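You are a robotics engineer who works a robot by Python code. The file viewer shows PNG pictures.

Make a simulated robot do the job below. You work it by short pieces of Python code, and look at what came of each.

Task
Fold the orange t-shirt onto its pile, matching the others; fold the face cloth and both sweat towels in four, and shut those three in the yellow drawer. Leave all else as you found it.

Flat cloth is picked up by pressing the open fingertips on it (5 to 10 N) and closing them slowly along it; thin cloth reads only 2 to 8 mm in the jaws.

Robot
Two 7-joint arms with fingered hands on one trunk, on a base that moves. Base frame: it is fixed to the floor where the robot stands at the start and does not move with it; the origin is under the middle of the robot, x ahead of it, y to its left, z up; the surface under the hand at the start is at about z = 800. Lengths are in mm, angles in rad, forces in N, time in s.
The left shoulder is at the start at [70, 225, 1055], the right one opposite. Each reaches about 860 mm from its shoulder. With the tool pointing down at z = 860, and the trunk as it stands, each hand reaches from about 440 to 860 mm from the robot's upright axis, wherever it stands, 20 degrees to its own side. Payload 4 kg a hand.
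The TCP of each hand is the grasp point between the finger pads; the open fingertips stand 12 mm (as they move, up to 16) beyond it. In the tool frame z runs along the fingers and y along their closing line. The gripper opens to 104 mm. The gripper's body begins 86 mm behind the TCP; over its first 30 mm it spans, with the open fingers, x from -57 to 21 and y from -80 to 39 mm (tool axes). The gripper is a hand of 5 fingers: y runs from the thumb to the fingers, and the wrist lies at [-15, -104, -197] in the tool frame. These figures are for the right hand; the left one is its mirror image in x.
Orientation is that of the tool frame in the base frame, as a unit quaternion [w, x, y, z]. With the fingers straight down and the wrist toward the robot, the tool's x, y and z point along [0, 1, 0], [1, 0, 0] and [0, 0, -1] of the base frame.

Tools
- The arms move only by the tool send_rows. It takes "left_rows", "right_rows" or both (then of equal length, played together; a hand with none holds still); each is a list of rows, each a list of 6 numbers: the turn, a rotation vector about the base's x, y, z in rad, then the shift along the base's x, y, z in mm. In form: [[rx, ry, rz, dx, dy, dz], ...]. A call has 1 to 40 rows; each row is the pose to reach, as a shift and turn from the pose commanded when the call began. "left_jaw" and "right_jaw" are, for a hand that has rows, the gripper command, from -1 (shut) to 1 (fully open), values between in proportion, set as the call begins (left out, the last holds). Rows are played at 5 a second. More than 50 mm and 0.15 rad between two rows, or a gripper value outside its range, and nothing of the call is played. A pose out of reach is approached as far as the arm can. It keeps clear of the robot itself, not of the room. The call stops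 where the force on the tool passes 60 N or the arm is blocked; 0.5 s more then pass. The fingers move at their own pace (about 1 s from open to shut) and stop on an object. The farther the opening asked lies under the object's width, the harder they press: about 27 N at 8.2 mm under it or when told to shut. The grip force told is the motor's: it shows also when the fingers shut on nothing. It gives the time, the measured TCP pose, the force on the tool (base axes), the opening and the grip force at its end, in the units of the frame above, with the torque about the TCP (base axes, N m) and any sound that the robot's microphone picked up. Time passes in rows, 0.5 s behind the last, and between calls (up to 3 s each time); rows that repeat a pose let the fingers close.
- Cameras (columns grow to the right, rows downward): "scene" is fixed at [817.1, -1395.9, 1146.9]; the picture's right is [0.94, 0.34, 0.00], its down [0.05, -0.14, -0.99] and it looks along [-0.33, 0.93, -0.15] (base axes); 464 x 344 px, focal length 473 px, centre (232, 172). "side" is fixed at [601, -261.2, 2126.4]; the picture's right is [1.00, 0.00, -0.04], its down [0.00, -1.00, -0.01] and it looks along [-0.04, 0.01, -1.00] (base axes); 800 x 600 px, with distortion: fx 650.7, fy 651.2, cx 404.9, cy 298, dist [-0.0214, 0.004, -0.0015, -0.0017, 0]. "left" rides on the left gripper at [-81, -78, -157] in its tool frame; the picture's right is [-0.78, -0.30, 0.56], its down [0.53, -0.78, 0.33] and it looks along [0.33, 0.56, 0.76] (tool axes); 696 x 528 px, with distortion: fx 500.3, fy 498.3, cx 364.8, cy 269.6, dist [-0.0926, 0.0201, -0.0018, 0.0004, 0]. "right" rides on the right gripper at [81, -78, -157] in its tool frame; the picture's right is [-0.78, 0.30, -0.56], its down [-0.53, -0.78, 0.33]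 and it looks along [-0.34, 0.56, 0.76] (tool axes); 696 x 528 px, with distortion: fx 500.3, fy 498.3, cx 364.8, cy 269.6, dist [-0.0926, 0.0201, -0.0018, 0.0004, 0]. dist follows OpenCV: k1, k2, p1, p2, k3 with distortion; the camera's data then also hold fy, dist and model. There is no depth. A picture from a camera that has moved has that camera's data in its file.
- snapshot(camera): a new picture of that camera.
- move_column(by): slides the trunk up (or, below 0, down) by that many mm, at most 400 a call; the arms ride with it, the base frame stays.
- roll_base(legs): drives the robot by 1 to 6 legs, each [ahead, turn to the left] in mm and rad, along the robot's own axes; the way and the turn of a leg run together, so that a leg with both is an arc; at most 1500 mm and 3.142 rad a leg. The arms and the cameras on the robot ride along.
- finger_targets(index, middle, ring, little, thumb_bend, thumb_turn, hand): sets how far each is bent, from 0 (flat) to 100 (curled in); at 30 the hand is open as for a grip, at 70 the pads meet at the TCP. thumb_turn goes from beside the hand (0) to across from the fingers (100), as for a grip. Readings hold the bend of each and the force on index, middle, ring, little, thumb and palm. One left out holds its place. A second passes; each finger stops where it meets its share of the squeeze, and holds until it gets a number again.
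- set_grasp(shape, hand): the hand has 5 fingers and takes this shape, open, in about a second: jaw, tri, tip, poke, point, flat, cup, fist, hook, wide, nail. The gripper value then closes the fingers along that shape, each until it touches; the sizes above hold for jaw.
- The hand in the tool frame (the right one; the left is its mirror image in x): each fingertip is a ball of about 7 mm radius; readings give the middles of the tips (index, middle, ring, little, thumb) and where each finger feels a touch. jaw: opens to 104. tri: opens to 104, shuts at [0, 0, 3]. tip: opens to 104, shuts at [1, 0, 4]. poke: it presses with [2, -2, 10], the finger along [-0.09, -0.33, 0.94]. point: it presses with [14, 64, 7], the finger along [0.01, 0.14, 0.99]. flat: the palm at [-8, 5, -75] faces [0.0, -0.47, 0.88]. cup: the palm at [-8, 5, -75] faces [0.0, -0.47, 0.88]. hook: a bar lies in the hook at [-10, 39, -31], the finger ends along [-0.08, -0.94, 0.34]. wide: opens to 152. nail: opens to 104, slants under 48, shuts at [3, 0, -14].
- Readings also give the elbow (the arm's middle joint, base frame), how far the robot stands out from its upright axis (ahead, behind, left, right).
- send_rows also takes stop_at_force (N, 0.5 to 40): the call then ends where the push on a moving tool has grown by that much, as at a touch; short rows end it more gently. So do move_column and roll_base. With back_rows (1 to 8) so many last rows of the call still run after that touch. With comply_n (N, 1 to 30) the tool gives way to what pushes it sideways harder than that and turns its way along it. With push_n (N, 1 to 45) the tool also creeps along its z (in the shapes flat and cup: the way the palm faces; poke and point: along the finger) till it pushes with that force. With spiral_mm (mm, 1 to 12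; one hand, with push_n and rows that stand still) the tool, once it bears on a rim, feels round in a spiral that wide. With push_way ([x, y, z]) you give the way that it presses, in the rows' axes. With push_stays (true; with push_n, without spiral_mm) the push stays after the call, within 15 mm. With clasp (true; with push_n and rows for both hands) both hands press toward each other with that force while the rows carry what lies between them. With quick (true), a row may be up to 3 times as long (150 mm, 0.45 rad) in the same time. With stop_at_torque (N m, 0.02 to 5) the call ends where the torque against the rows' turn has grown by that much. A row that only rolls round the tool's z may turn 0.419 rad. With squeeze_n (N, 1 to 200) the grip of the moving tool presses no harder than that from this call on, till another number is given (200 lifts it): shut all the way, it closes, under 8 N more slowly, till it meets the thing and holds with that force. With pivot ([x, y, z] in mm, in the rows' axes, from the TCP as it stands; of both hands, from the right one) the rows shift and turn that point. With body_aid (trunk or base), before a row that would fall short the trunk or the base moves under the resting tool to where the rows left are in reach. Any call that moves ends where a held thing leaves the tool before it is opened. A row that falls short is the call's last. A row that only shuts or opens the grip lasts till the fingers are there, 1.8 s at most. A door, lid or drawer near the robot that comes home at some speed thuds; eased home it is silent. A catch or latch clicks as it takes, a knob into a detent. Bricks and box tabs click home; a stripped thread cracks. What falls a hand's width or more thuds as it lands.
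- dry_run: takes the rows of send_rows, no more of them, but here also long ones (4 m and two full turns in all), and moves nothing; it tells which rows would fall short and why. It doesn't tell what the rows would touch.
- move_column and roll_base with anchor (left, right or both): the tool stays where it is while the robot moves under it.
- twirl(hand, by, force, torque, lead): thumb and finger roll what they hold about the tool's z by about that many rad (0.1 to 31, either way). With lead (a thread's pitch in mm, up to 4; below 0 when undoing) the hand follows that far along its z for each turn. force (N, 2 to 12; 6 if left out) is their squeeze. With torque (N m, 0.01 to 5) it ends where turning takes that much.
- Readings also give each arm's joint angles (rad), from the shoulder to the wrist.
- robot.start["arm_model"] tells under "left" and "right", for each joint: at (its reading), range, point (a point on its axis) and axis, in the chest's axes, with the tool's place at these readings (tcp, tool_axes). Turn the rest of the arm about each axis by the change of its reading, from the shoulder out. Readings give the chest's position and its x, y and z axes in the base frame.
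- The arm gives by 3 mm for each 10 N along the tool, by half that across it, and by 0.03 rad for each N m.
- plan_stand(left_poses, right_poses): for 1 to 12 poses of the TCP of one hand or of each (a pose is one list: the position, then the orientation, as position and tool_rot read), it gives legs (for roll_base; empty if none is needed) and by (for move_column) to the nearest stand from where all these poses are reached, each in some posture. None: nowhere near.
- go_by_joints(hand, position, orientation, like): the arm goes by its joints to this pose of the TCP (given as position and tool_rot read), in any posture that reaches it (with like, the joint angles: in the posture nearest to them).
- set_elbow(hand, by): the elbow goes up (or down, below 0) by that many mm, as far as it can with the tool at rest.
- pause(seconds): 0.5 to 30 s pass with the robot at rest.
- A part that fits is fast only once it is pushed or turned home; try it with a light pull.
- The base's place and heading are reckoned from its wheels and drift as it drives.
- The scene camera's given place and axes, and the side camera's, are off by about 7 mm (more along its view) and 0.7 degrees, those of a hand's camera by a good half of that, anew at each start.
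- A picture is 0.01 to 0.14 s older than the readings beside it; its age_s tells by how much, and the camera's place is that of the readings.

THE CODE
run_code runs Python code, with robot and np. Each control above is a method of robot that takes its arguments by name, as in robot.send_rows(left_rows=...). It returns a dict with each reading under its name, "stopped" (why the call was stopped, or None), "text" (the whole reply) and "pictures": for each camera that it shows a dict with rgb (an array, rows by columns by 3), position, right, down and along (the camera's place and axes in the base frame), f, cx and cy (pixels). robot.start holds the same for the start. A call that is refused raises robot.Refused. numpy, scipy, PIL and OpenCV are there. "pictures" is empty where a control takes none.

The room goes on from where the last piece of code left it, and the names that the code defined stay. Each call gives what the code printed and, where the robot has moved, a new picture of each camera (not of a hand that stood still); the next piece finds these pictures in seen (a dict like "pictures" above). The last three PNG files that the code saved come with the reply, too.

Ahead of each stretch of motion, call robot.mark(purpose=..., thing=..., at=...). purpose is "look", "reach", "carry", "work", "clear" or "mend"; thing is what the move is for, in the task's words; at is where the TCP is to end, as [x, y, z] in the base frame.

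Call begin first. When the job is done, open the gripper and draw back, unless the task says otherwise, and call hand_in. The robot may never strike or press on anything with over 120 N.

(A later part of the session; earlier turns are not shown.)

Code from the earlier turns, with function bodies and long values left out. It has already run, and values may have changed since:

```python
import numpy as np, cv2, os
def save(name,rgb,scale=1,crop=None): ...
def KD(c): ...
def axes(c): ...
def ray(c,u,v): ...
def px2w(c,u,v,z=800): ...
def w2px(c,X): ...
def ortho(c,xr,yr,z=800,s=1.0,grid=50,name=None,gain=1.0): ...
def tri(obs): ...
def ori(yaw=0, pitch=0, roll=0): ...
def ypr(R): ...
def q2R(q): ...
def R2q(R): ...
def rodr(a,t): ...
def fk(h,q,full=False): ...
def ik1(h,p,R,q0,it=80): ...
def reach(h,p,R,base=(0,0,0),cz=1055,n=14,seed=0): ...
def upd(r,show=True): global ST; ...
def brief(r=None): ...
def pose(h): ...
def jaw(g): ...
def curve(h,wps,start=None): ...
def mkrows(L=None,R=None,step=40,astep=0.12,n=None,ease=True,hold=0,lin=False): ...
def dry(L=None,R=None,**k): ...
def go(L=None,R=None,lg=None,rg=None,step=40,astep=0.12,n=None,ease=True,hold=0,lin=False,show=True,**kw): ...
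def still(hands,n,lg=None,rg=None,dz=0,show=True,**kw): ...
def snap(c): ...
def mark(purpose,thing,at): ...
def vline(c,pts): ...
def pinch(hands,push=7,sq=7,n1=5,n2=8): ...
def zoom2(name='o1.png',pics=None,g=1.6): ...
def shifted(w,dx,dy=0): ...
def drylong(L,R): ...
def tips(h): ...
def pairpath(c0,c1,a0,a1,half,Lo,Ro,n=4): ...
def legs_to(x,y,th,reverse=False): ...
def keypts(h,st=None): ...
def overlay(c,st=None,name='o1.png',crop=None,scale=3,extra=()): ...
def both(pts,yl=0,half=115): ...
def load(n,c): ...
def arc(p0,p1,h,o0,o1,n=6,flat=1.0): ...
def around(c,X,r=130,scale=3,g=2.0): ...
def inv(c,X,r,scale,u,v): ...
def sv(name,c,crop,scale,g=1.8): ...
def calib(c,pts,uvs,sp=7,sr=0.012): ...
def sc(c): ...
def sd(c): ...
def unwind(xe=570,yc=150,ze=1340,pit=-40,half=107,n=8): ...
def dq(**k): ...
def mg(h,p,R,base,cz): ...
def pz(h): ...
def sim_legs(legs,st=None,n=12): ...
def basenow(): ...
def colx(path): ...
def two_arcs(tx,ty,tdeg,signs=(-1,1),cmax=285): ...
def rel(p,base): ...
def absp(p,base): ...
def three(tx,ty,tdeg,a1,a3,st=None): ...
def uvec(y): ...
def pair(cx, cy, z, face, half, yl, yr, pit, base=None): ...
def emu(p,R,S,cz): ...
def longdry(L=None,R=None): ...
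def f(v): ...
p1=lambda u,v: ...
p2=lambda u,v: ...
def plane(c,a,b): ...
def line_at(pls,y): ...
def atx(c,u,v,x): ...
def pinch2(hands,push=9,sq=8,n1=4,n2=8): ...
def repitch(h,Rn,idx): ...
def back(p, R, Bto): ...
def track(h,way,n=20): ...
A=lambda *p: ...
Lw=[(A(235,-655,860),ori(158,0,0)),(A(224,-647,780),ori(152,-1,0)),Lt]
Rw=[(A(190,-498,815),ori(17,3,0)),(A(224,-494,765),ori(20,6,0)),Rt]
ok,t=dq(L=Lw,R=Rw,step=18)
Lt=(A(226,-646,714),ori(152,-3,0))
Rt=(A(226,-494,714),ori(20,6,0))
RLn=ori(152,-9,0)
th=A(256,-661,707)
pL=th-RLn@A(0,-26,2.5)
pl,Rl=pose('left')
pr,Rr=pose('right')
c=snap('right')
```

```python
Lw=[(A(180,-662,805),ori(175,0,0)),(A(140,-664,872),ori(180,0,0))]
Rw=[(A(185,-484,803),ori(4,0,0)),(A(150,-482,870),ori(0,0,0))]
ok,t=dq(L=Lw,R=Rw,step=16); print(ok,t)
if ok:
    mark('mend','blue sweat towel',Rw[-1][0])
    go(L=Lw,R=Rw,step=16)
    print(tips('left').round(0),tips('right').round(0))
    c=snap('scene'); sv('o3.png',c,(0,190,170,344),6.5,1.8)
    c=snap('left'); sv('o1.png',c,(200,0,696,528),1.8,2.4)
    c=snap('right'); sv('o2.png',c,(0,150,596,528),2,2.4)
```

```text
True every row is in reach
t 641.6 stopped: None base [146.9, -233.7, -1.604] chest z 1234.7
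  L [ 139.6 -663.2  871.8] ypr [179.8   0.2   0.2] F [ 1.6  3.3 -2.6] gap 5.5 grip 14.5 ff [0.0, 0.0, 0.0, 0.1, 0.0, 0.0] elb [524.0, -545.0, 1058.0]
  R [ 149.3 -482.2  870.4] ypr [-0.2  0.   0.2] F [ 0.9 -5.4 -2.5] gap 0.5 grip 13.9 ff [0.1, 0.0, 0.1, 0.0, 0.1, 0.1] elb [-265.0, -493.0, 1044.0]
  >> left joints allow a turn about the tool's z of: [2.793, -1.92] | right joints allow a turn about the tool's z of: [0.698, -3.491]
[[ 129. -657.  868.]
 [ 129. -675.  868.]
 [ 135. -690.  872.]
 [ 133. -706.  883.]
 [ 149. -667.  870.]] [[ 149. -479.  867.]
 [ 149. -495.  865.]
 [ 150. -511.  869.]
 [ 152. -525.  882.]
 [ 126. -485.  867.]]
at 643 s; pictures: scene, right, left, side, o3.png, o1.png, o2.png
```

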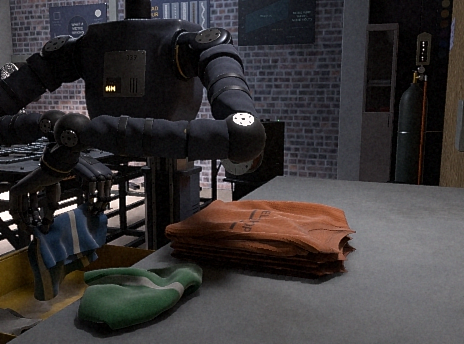

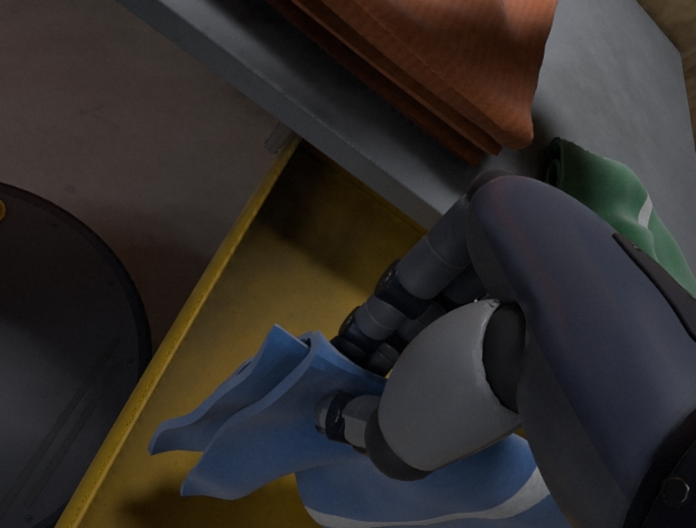

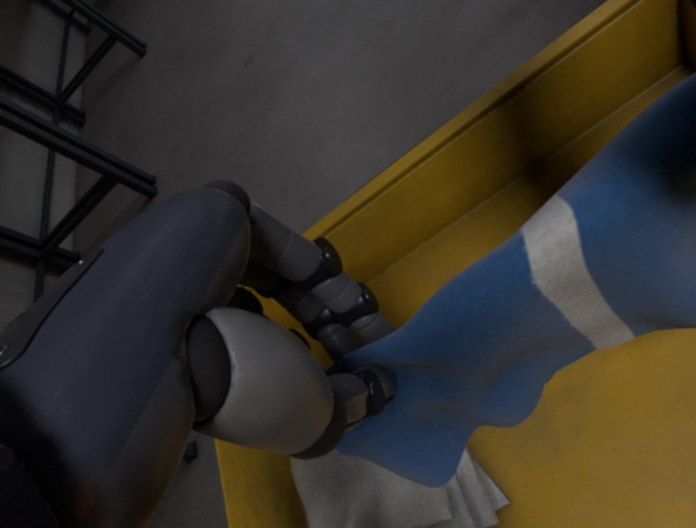

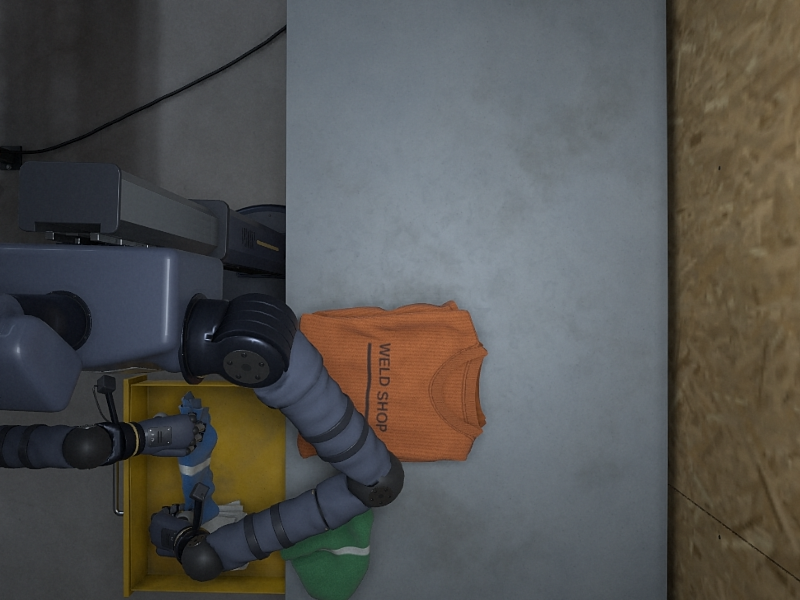

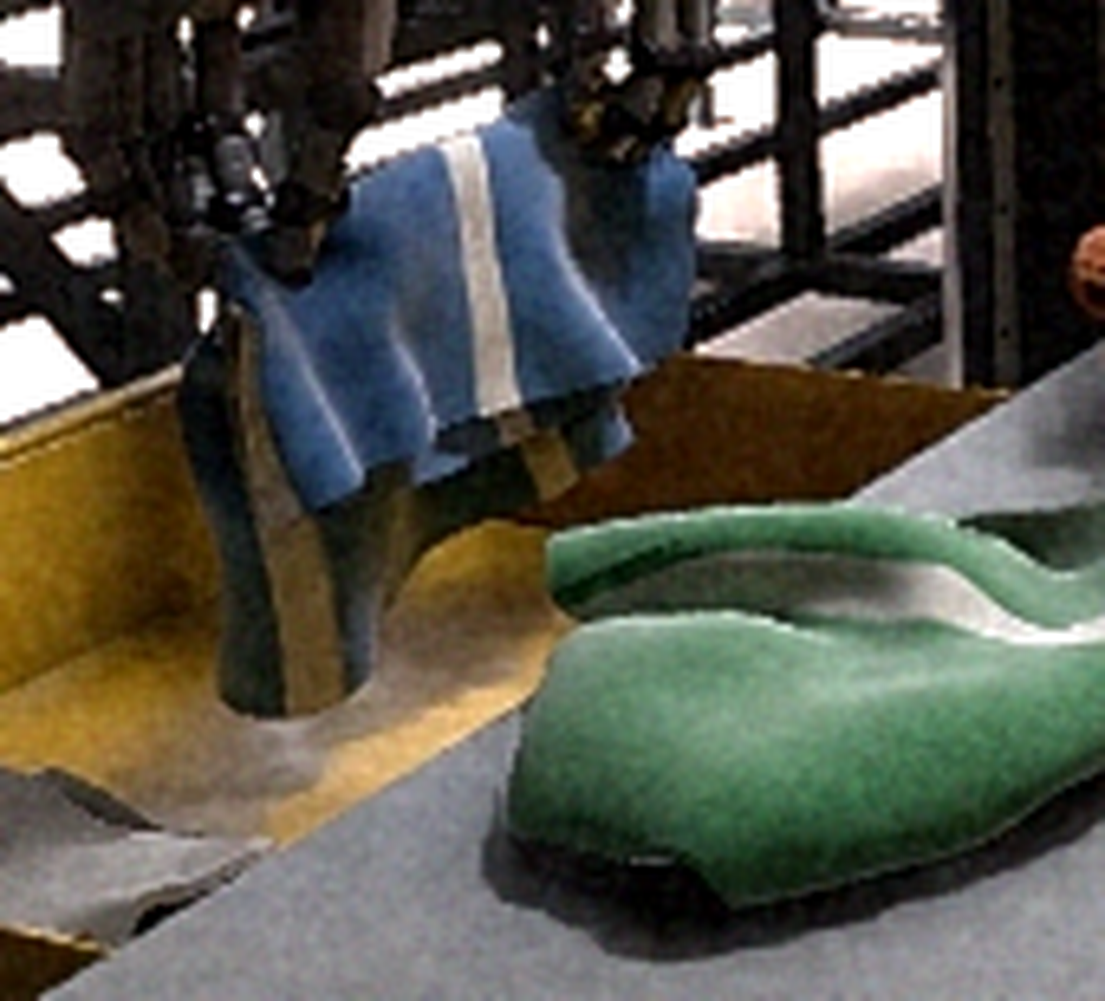

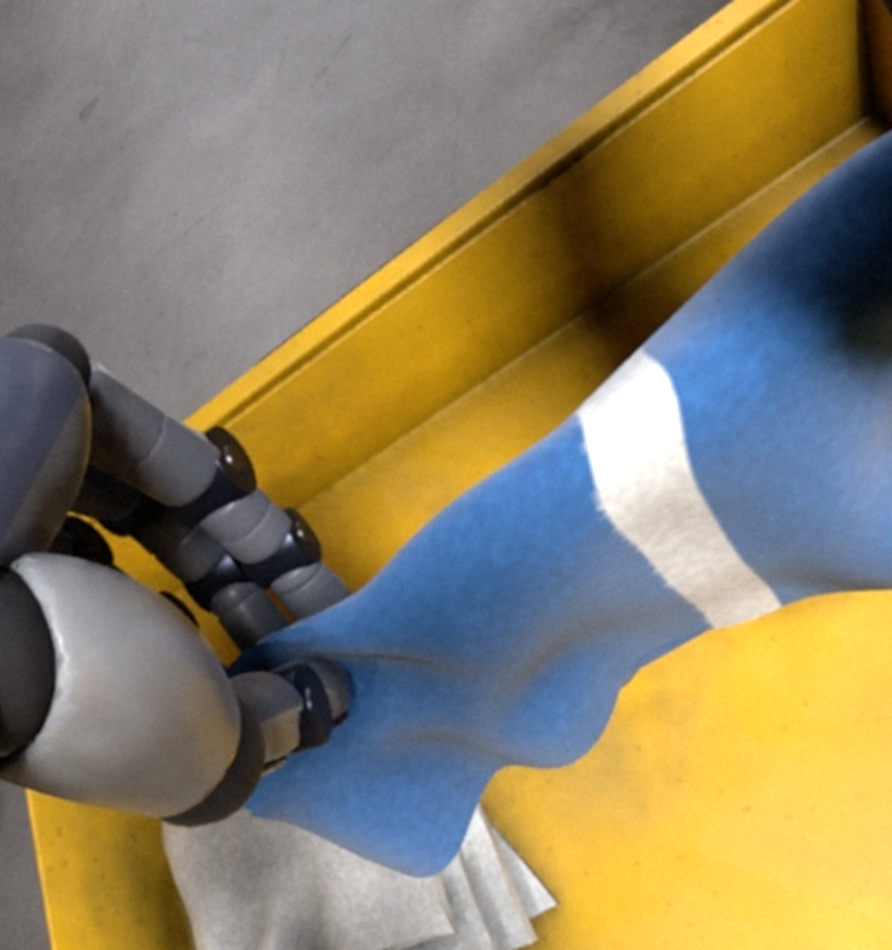

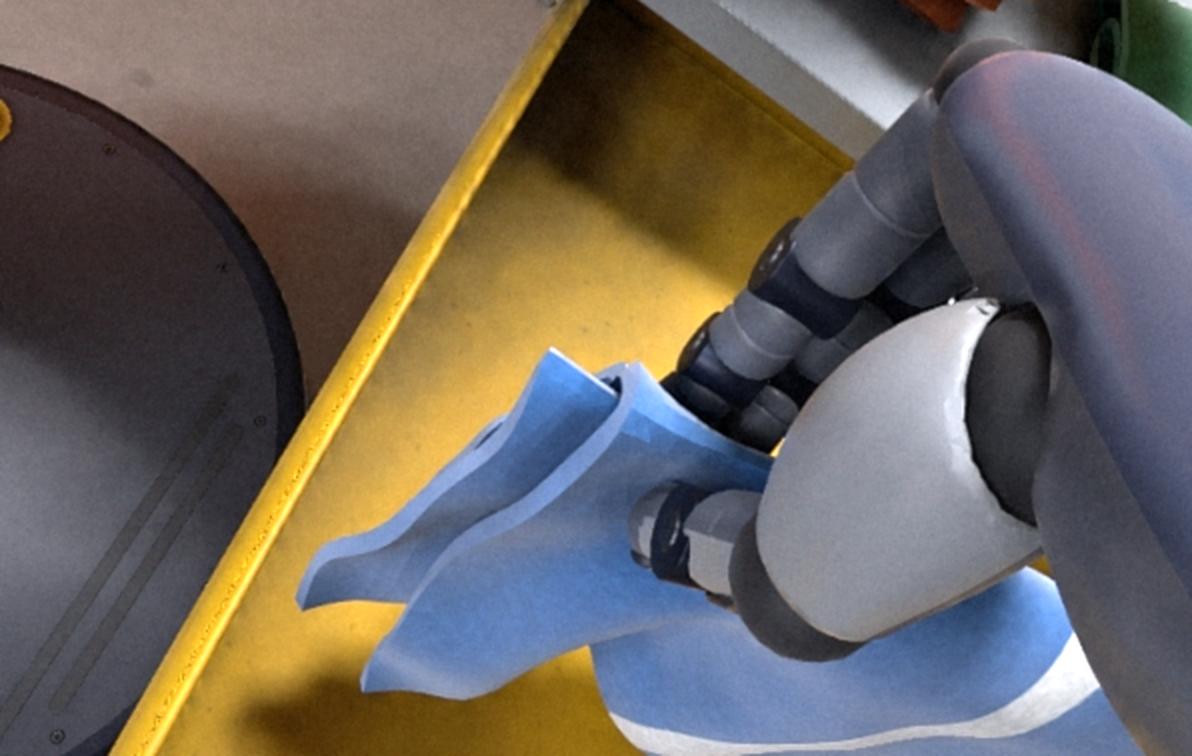

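```python
SC8=snap('scene'); L8=snap('left'); R8=snap('right'); SD8=snap('side')
s=lambda u,v:(sc(SC8),u/6.5-.5,190+v/6.5-.5)
print('short far corner',tri([s(315,510),(L8,440,485)]))
print('short stripe end',tri([s(500,412),(L8,612,343)]))
for nm,uv in [('long far corner',(300,712)),('long far corner2',(225,700)),('long stripe end',(555,495)),('inner short stripe',(515,440)),('long near',(630,445)),('short bump',(640,372))]:
    c,u,v=s(*uv); print(nm,[atx(c,u,v,x).round(0).tolist() for x in (120,140,160)])
print(w2px(sc(SC8),[tips('left')[4],tips('right')[1]])*6.5-[0,190*6.5])
ortho(sd(SD8),(30,260),(-740,-420),z=780,s=3.5,name='o1.png',gain=1.8,grid=20)
for uv in [(150,450),(183,493),(300,490),(277,323),(315,333)]:
    o,d=ray(R8,*uv); print(uv,[(o+d*(z-o[2])/d[2]).round(0).tolist() for z in (740,760,870)])
```

```text
short far corner (array([ 175.8, -689.1,  799.5]), [array([2.6, 0.7]), array([-9.3, -5.7])])
short stripe end (array([ 156.9, -586. ,  795.9]), [array([0.3, 0. ]), array([-1.4, -0.6])])
long far corner [[120.0, -648.0, 709.0], [140.0, -670.0, 722.0], [160.0, -691.0, 734.0]]
long far corner2 [[120.0, -680.0, 727.0], [140.0, -701.0, 739.0], [160.0, -721.0, 751.0]]
long stripe end [[120.0, -515.0, 736.0], [140.0, -540.0, 748.0], [160.0, -565.0, 759.0]]
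inner short stripe [[120.0, -535.0, 764.0], [140.0, -559.0, 775.0], [160.0, -584.0, 786.0]]
long near [[120.0, -470.0, 740.0], [140.0, -496.0, 752.0], [160.0, -522.0, 763.0]]
short bump [[120.0, -461.0, 767.0], [140.0, -488.0, 777.0], [160.0, -515.0, 788.0]]
[[294.4 259.3]
 [634.8 145. ]]
(150, 450) [[105.0, -449.0, 740.0], [103.0, -446.0, 760.0], [90.0, -428.0, 870.0]]
(183, 493) [[92.0, -475.0, 740.0], [91.0, -470.0, 760.0], [83.0, -442.0, 870.0]]
(300, 490) [[119.0, -539.0, 740.0], [116.0, -529.0, 760.0], [97.0, -477.0, 870.0]]
(277, 323) [[206.0, -483.0, 740.0], [197.0, -477.0, 760.0], [145.0, -446.0, 870.0]]
(315, 333) [[214.0, -509.0, 740.0], [204.0, -502.0, 760.0], [150.0, -461.0, 870.0]]
at 643 s; pictures: o1.png
```

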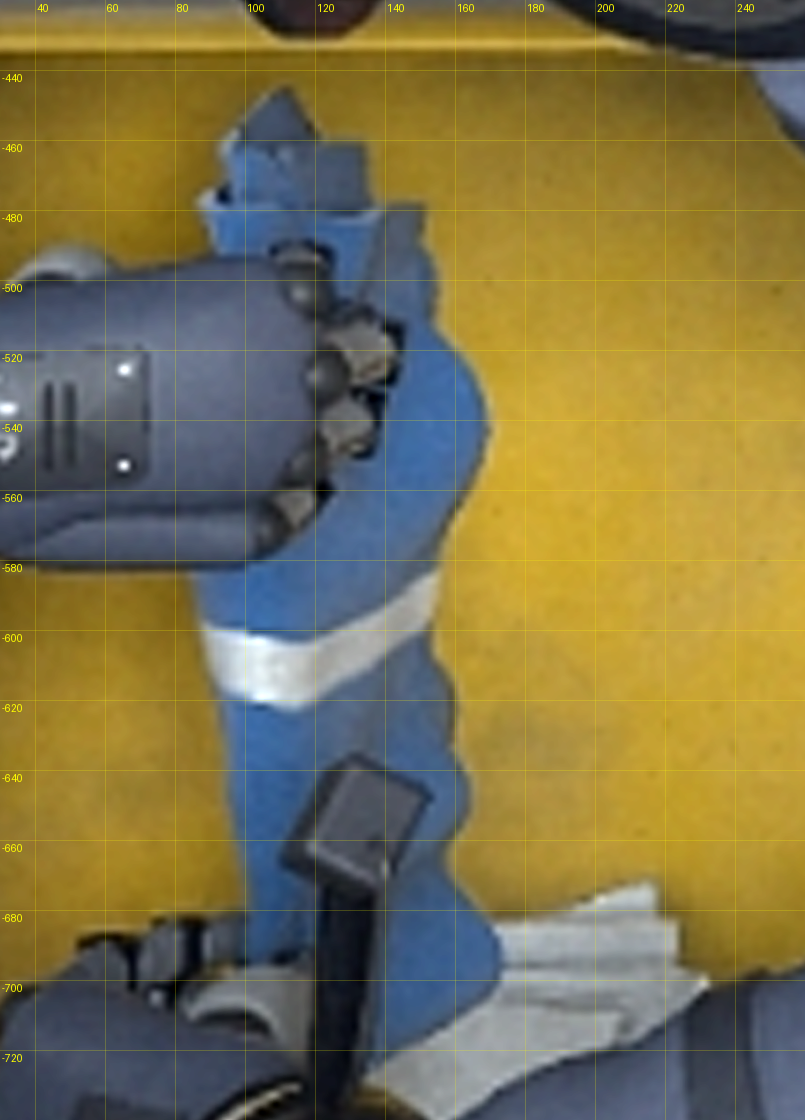

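```python
XZ=[(60,870,8),(22,852,18),(45,812,22),(85,778,22),(150,745,18),(210,724,8),(248,716,0)]
Lw=[];Rw=[]
for i,(x,z,pit) in enumerate(XZ):
    sk=np.interp(x,[20,248],[6,15]); yw=-np.interp(x,[20,248],[0,6])
    Lw.append((A(x-sk,-660,z+1),ori(180+yw,-pit+(6 if i==6 else 0),0))); Rw.append((A(x+sk+4,-482,z),ori(yw,pit,0)))
ok,t=dq(L=Lw,R=Rw,step=16); print(ok,t)
if ok:
    mark('mend','blue sweat towel',Rw[-1][0])
    go(L=Lw,R=Rw,step=16)
    print(tips('left').round(0),tips('right').round(0))
    c=snap('side'); ortho(sd(c),(-50,350),(-760,-420),z=705,s=3,name='o1.png',gain=1.5)
    c=snap('scene'); sv('o3.png',c,(0,230,170,344),6.5,1.8)
    c=snap('left'); sv('o2.png',c,(200,0,696,528),1.8,2.4)
```

```text
True every row is in reach
t 649.1 stopped: None base [146.9, -233.7, -1.604] chest z 1234.8
  L [ 232.9 -660.7  718.6] ypr [173.9   5.5   0. ] F [-0.2  4.6  1.9] gap 5.5 grip 14.4 ff [0.0, 0.0, 0.1, 0.0, 0.0, 0.1] elb [544.0, -499.0, 1025.0]
  R [ 268.7 -482.   717.1] ypr [-5.7  0.2 -0. ] F [-3.4 -2.9  0.2] gap 0.5 grip 14.1 ff [0.1, 0.0, 0.1, 0.0, 0.0, 0.0] elb [-143.0, -470.0, 961.0]
  >> left joints allow a turn about the tool's z of: [2.618, -1.745] | right joints allow a turn about the tool's z of: [1.571, -1.745]
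[[ 223. -654.  714.]
 [ 222. -670.  714.]
 [ 226. -687.  718.]
 [ 221. -703.  729.]
 [ 243. -664.  717.]] [[ 269. -479.  714.]
 [ 269. -494.  712.]
 [ 267. -510.  716.]
 [ 267. -525.  729.]
 [ 246. -483.  715.]]
at 649 s; pictures: scene, right, left, side, o1.png, o3.png, o2.png
```

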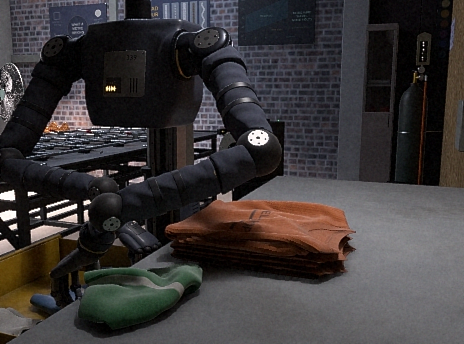

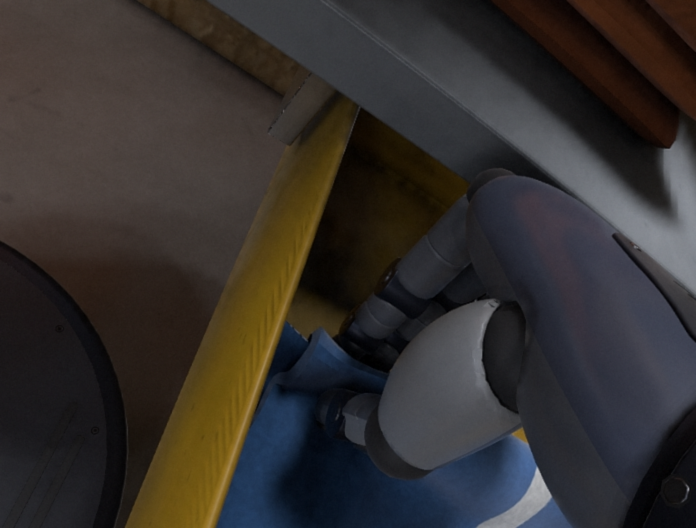

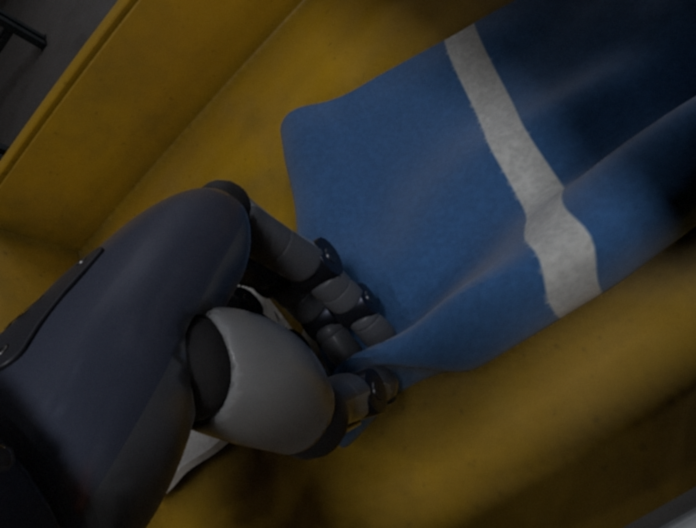

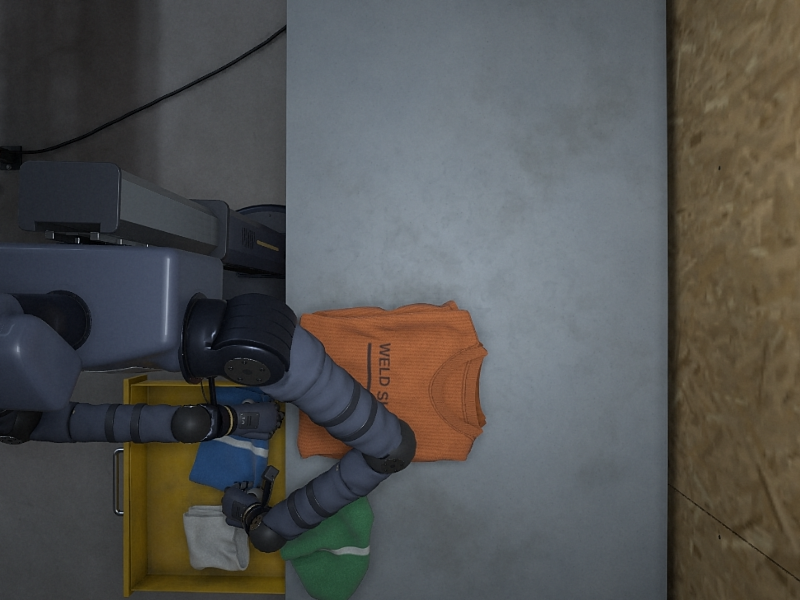

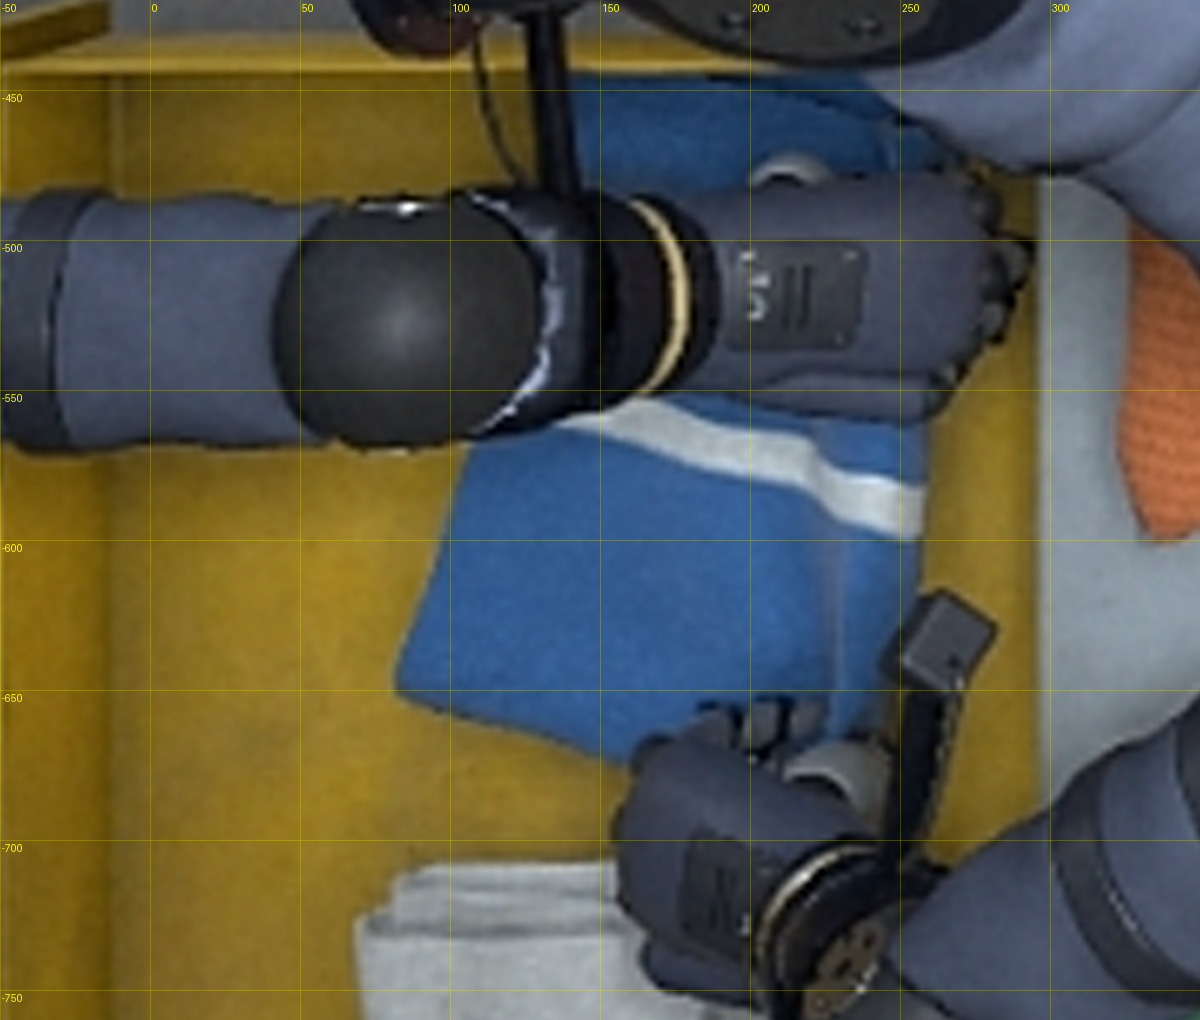

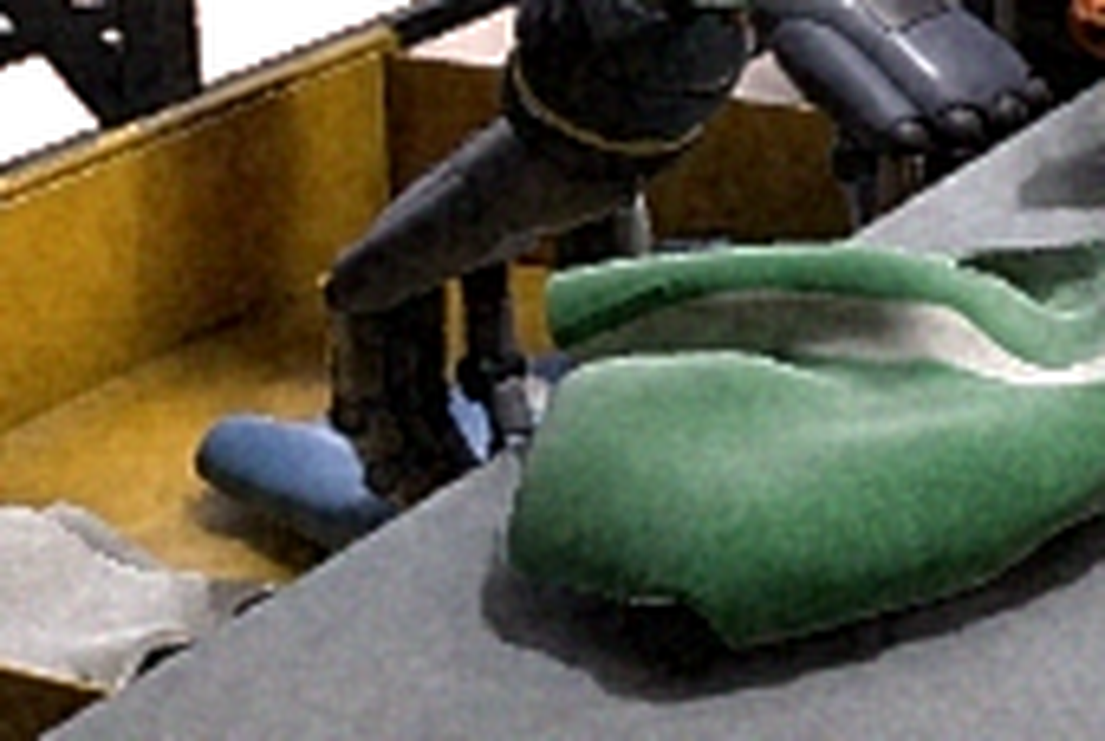

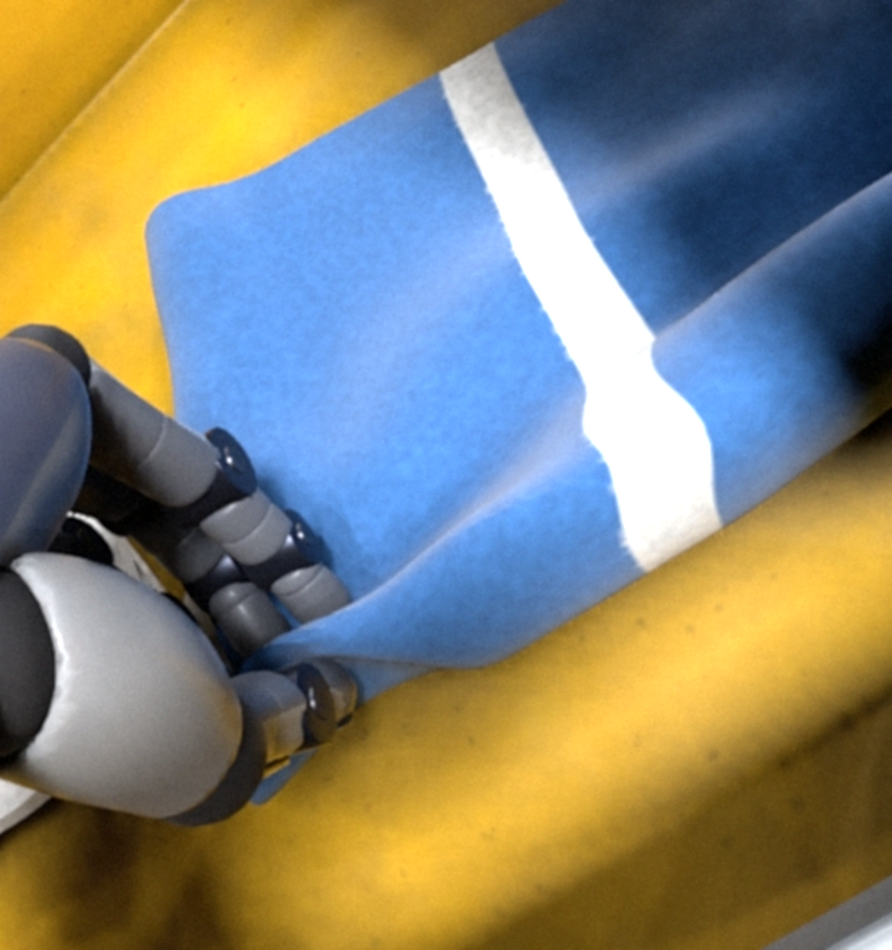

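```python
pl,Rl=pose('left'); pr,Rr=pose('right')
mark('clear','blue sweat towel',pr+[-40,0,110])
go(L=[(pl+[0,0,2],Rl),(pl+[-1,0,10],Rl)],R=[(pr+[-3,0,2],Rr),(pr+[-8,0,10],Rr)],n=3,lg=36,rg=32,ease=False)
pl,Rl=pose('left'); pr,Rr=pose('right')
Lw=[(pl+[-3,0,45],Rl),(A(195,-675,815),ori(178,3,0)),(A(160,-700,835),ori(182,0,0))]
Rw=[(pr+[-6,0,45],ori(-5,-4,0)),(A(190,-485,830),ori(-3,-8,0)),(A(40,-490,850),ori(0,-10,0))]
ok,t=dq(L=Lw,R=Rw,step=25); print(ok,t)
if ok:
    go(L=Lw,R=Rw,step=25)
    SD9=snap('side'); ortho(sd(SD9),(-50,350),(-760,-420),z=705,s=3,name='o1.png',gain=1.5)
    SC9=snap('scene'); R9=snap('right'); L9=snap('left')
    sv('o3.png',R9,(0,0,500,450),2.4,2.4); sv('o2.png',SC9,(0,230,170,344),6.5,1.8)
```

```text
t 650.2 stopped: None base [146.9, -233.7, -1.604] chest z 1234.7
  L [ 232.  -660.7  726.9] ypr [173.9   5.6  -0.1] F [ 1.3  0.4 -1.8] gap 35.5 grip 0.1 ff [0.0, 0.0, 0.0, 0.0, 0.1, 0.0] elb [546.0, -500.0, 1028.0]
  R [ 260.  -481.1  725.8] ypr [-5.8  0.   0.2] F [-0.7 -1.2 -2.7] gap 33.5 grip 0.0 ff [0.0, 0.0, 0.1, 0.0, 0.0, 0.0] elb [-153.0, -471.0, 964.0]
  >> left joints allow a turn about the tool's z of: [2.618, -1.745] | right joints allow a turn about the tool's z of: [1.571, -1.92]
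True every row is in reach
t 653.8 stopped: None base [146.9, -233.7, -1.604] chest z 1234.8
  L [ 160.3 -700.   835.2] ypr [-178.1    0.5    0.2] F [ 2.6  1.  -1.2] gap 36.0 grip 0.1 ff [0.0, 0.0, 0.0, 0.0, 0.0, 0.1] elb [521.0, -537.0, 1046.0]
  R [  40.  -490.5  850.5] ypr [ -0.2 -10.2  -0.1] F [ 1.7 -1.6 -2.1] gap 33.2 grip 0.0 ff [0.0, 0.0, 0.1, 0.0, 0.0, 0.0] elb [-373.0, -412.0, 1137.0]
  >> left joints allow a turn about the tool's z of: [2.618, -2.269] | right joints allow a turn about the tool's z of: [0.873, -3.665]
at 654 s; pictures: scene, right, left, side, o1.png, o3.png, o2.png
```

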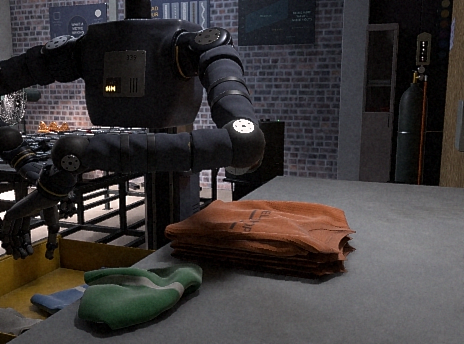

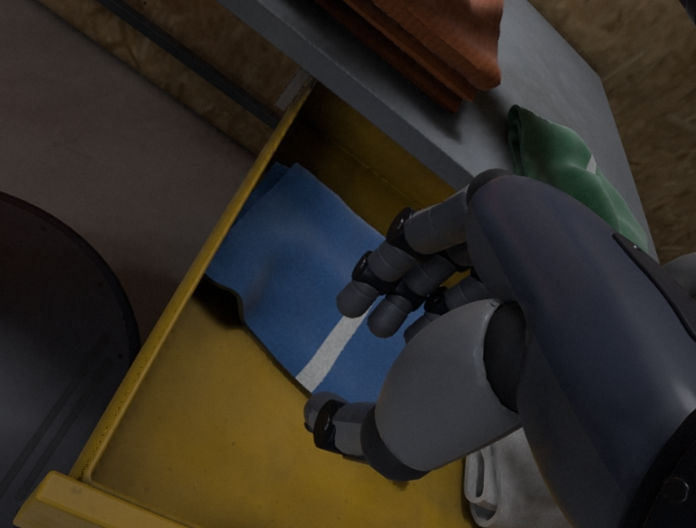

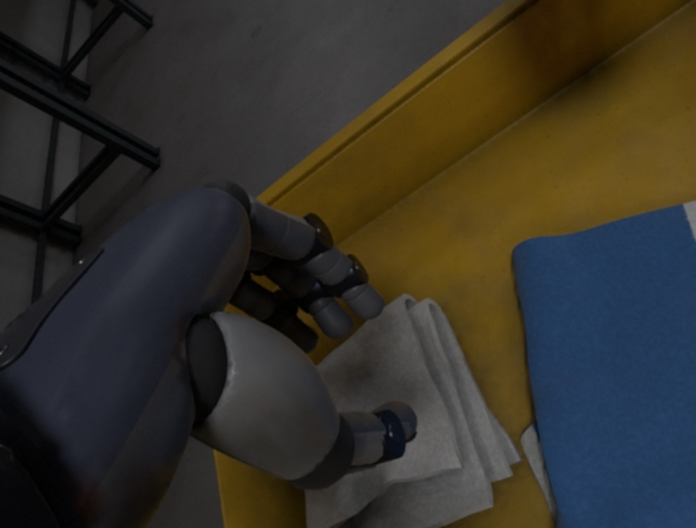

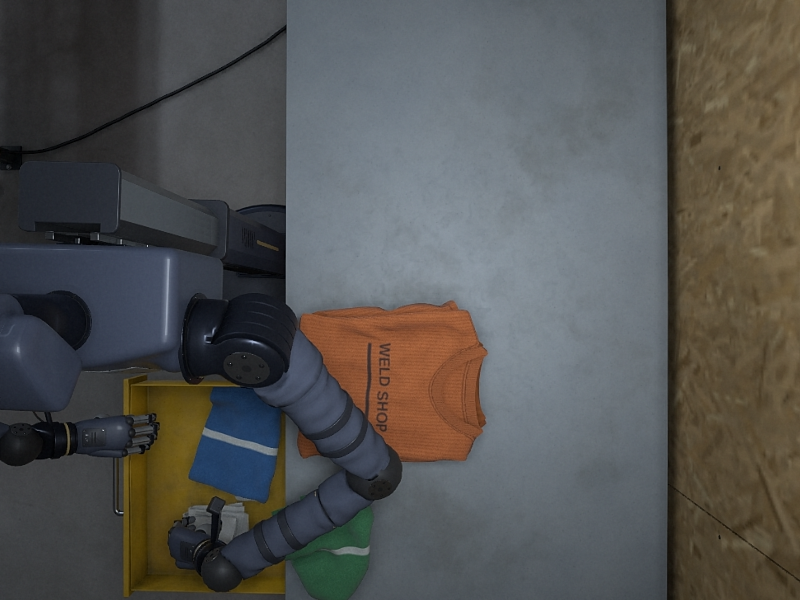

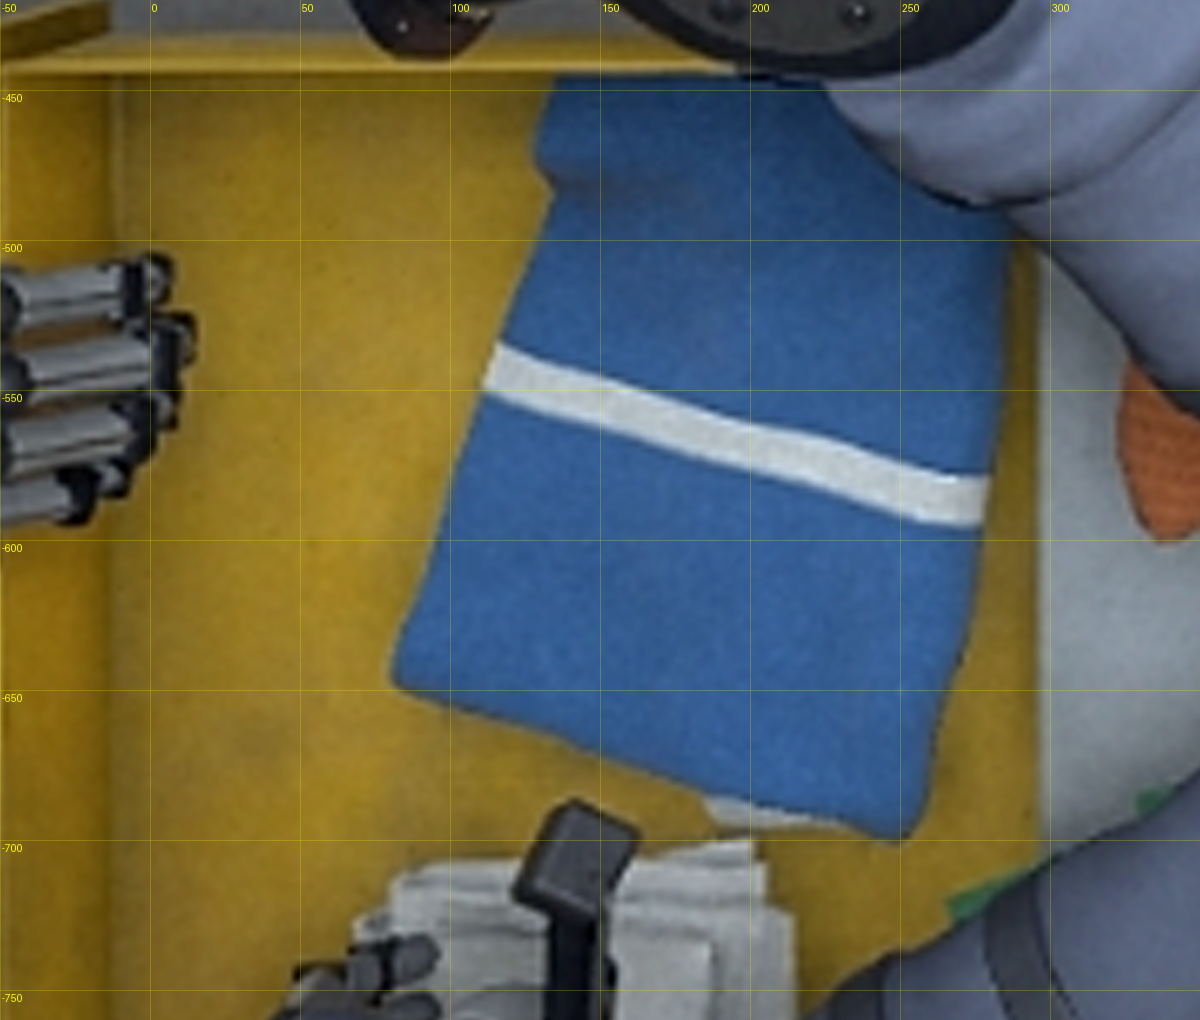

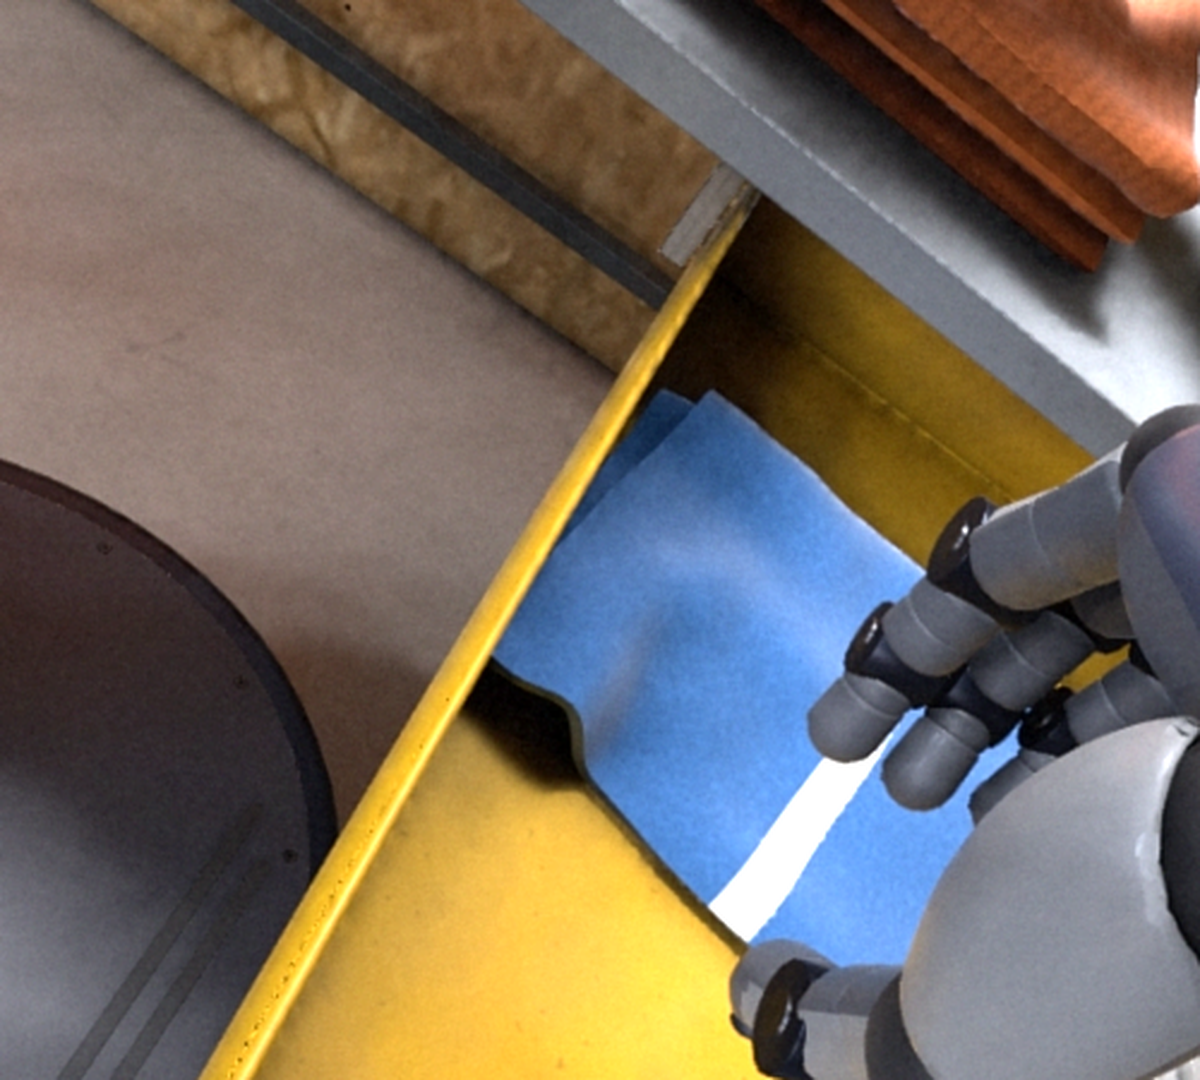

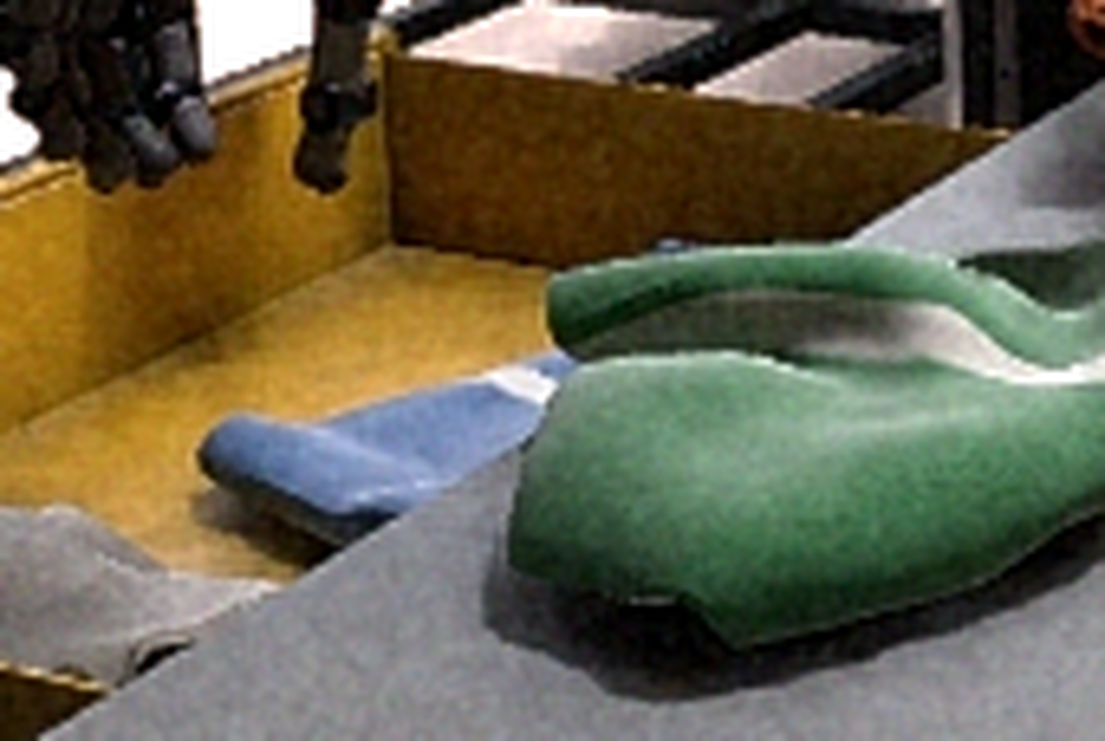

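```python
sv('o1.png',R9,(170,220,330,400),6,4.5)
ortho(R9,(60,330),(-640,-420),z=700,s=4,name='o2.png',gain=2.6,grid=20)
ortho(L9,(40,260),(-730,-540),z=700,s=4.5,name='o3.png',gain=2.4,grid=20)
print(tri([(L9,513,248),(sd(SD9),190,478)]), px2w(L9,521,437,698),px2w(L9,532,424,698))
```

```text
(array([  91.7, -642.8,  725.1]), [array([0.7, 0.2]), array([-0.1,  0.1])]) [ 185.4 -692.8  698. ] [ 181.3 -683.8  698. ]
at 654 s; pictures: o1.png, o2.png, o3.png
```

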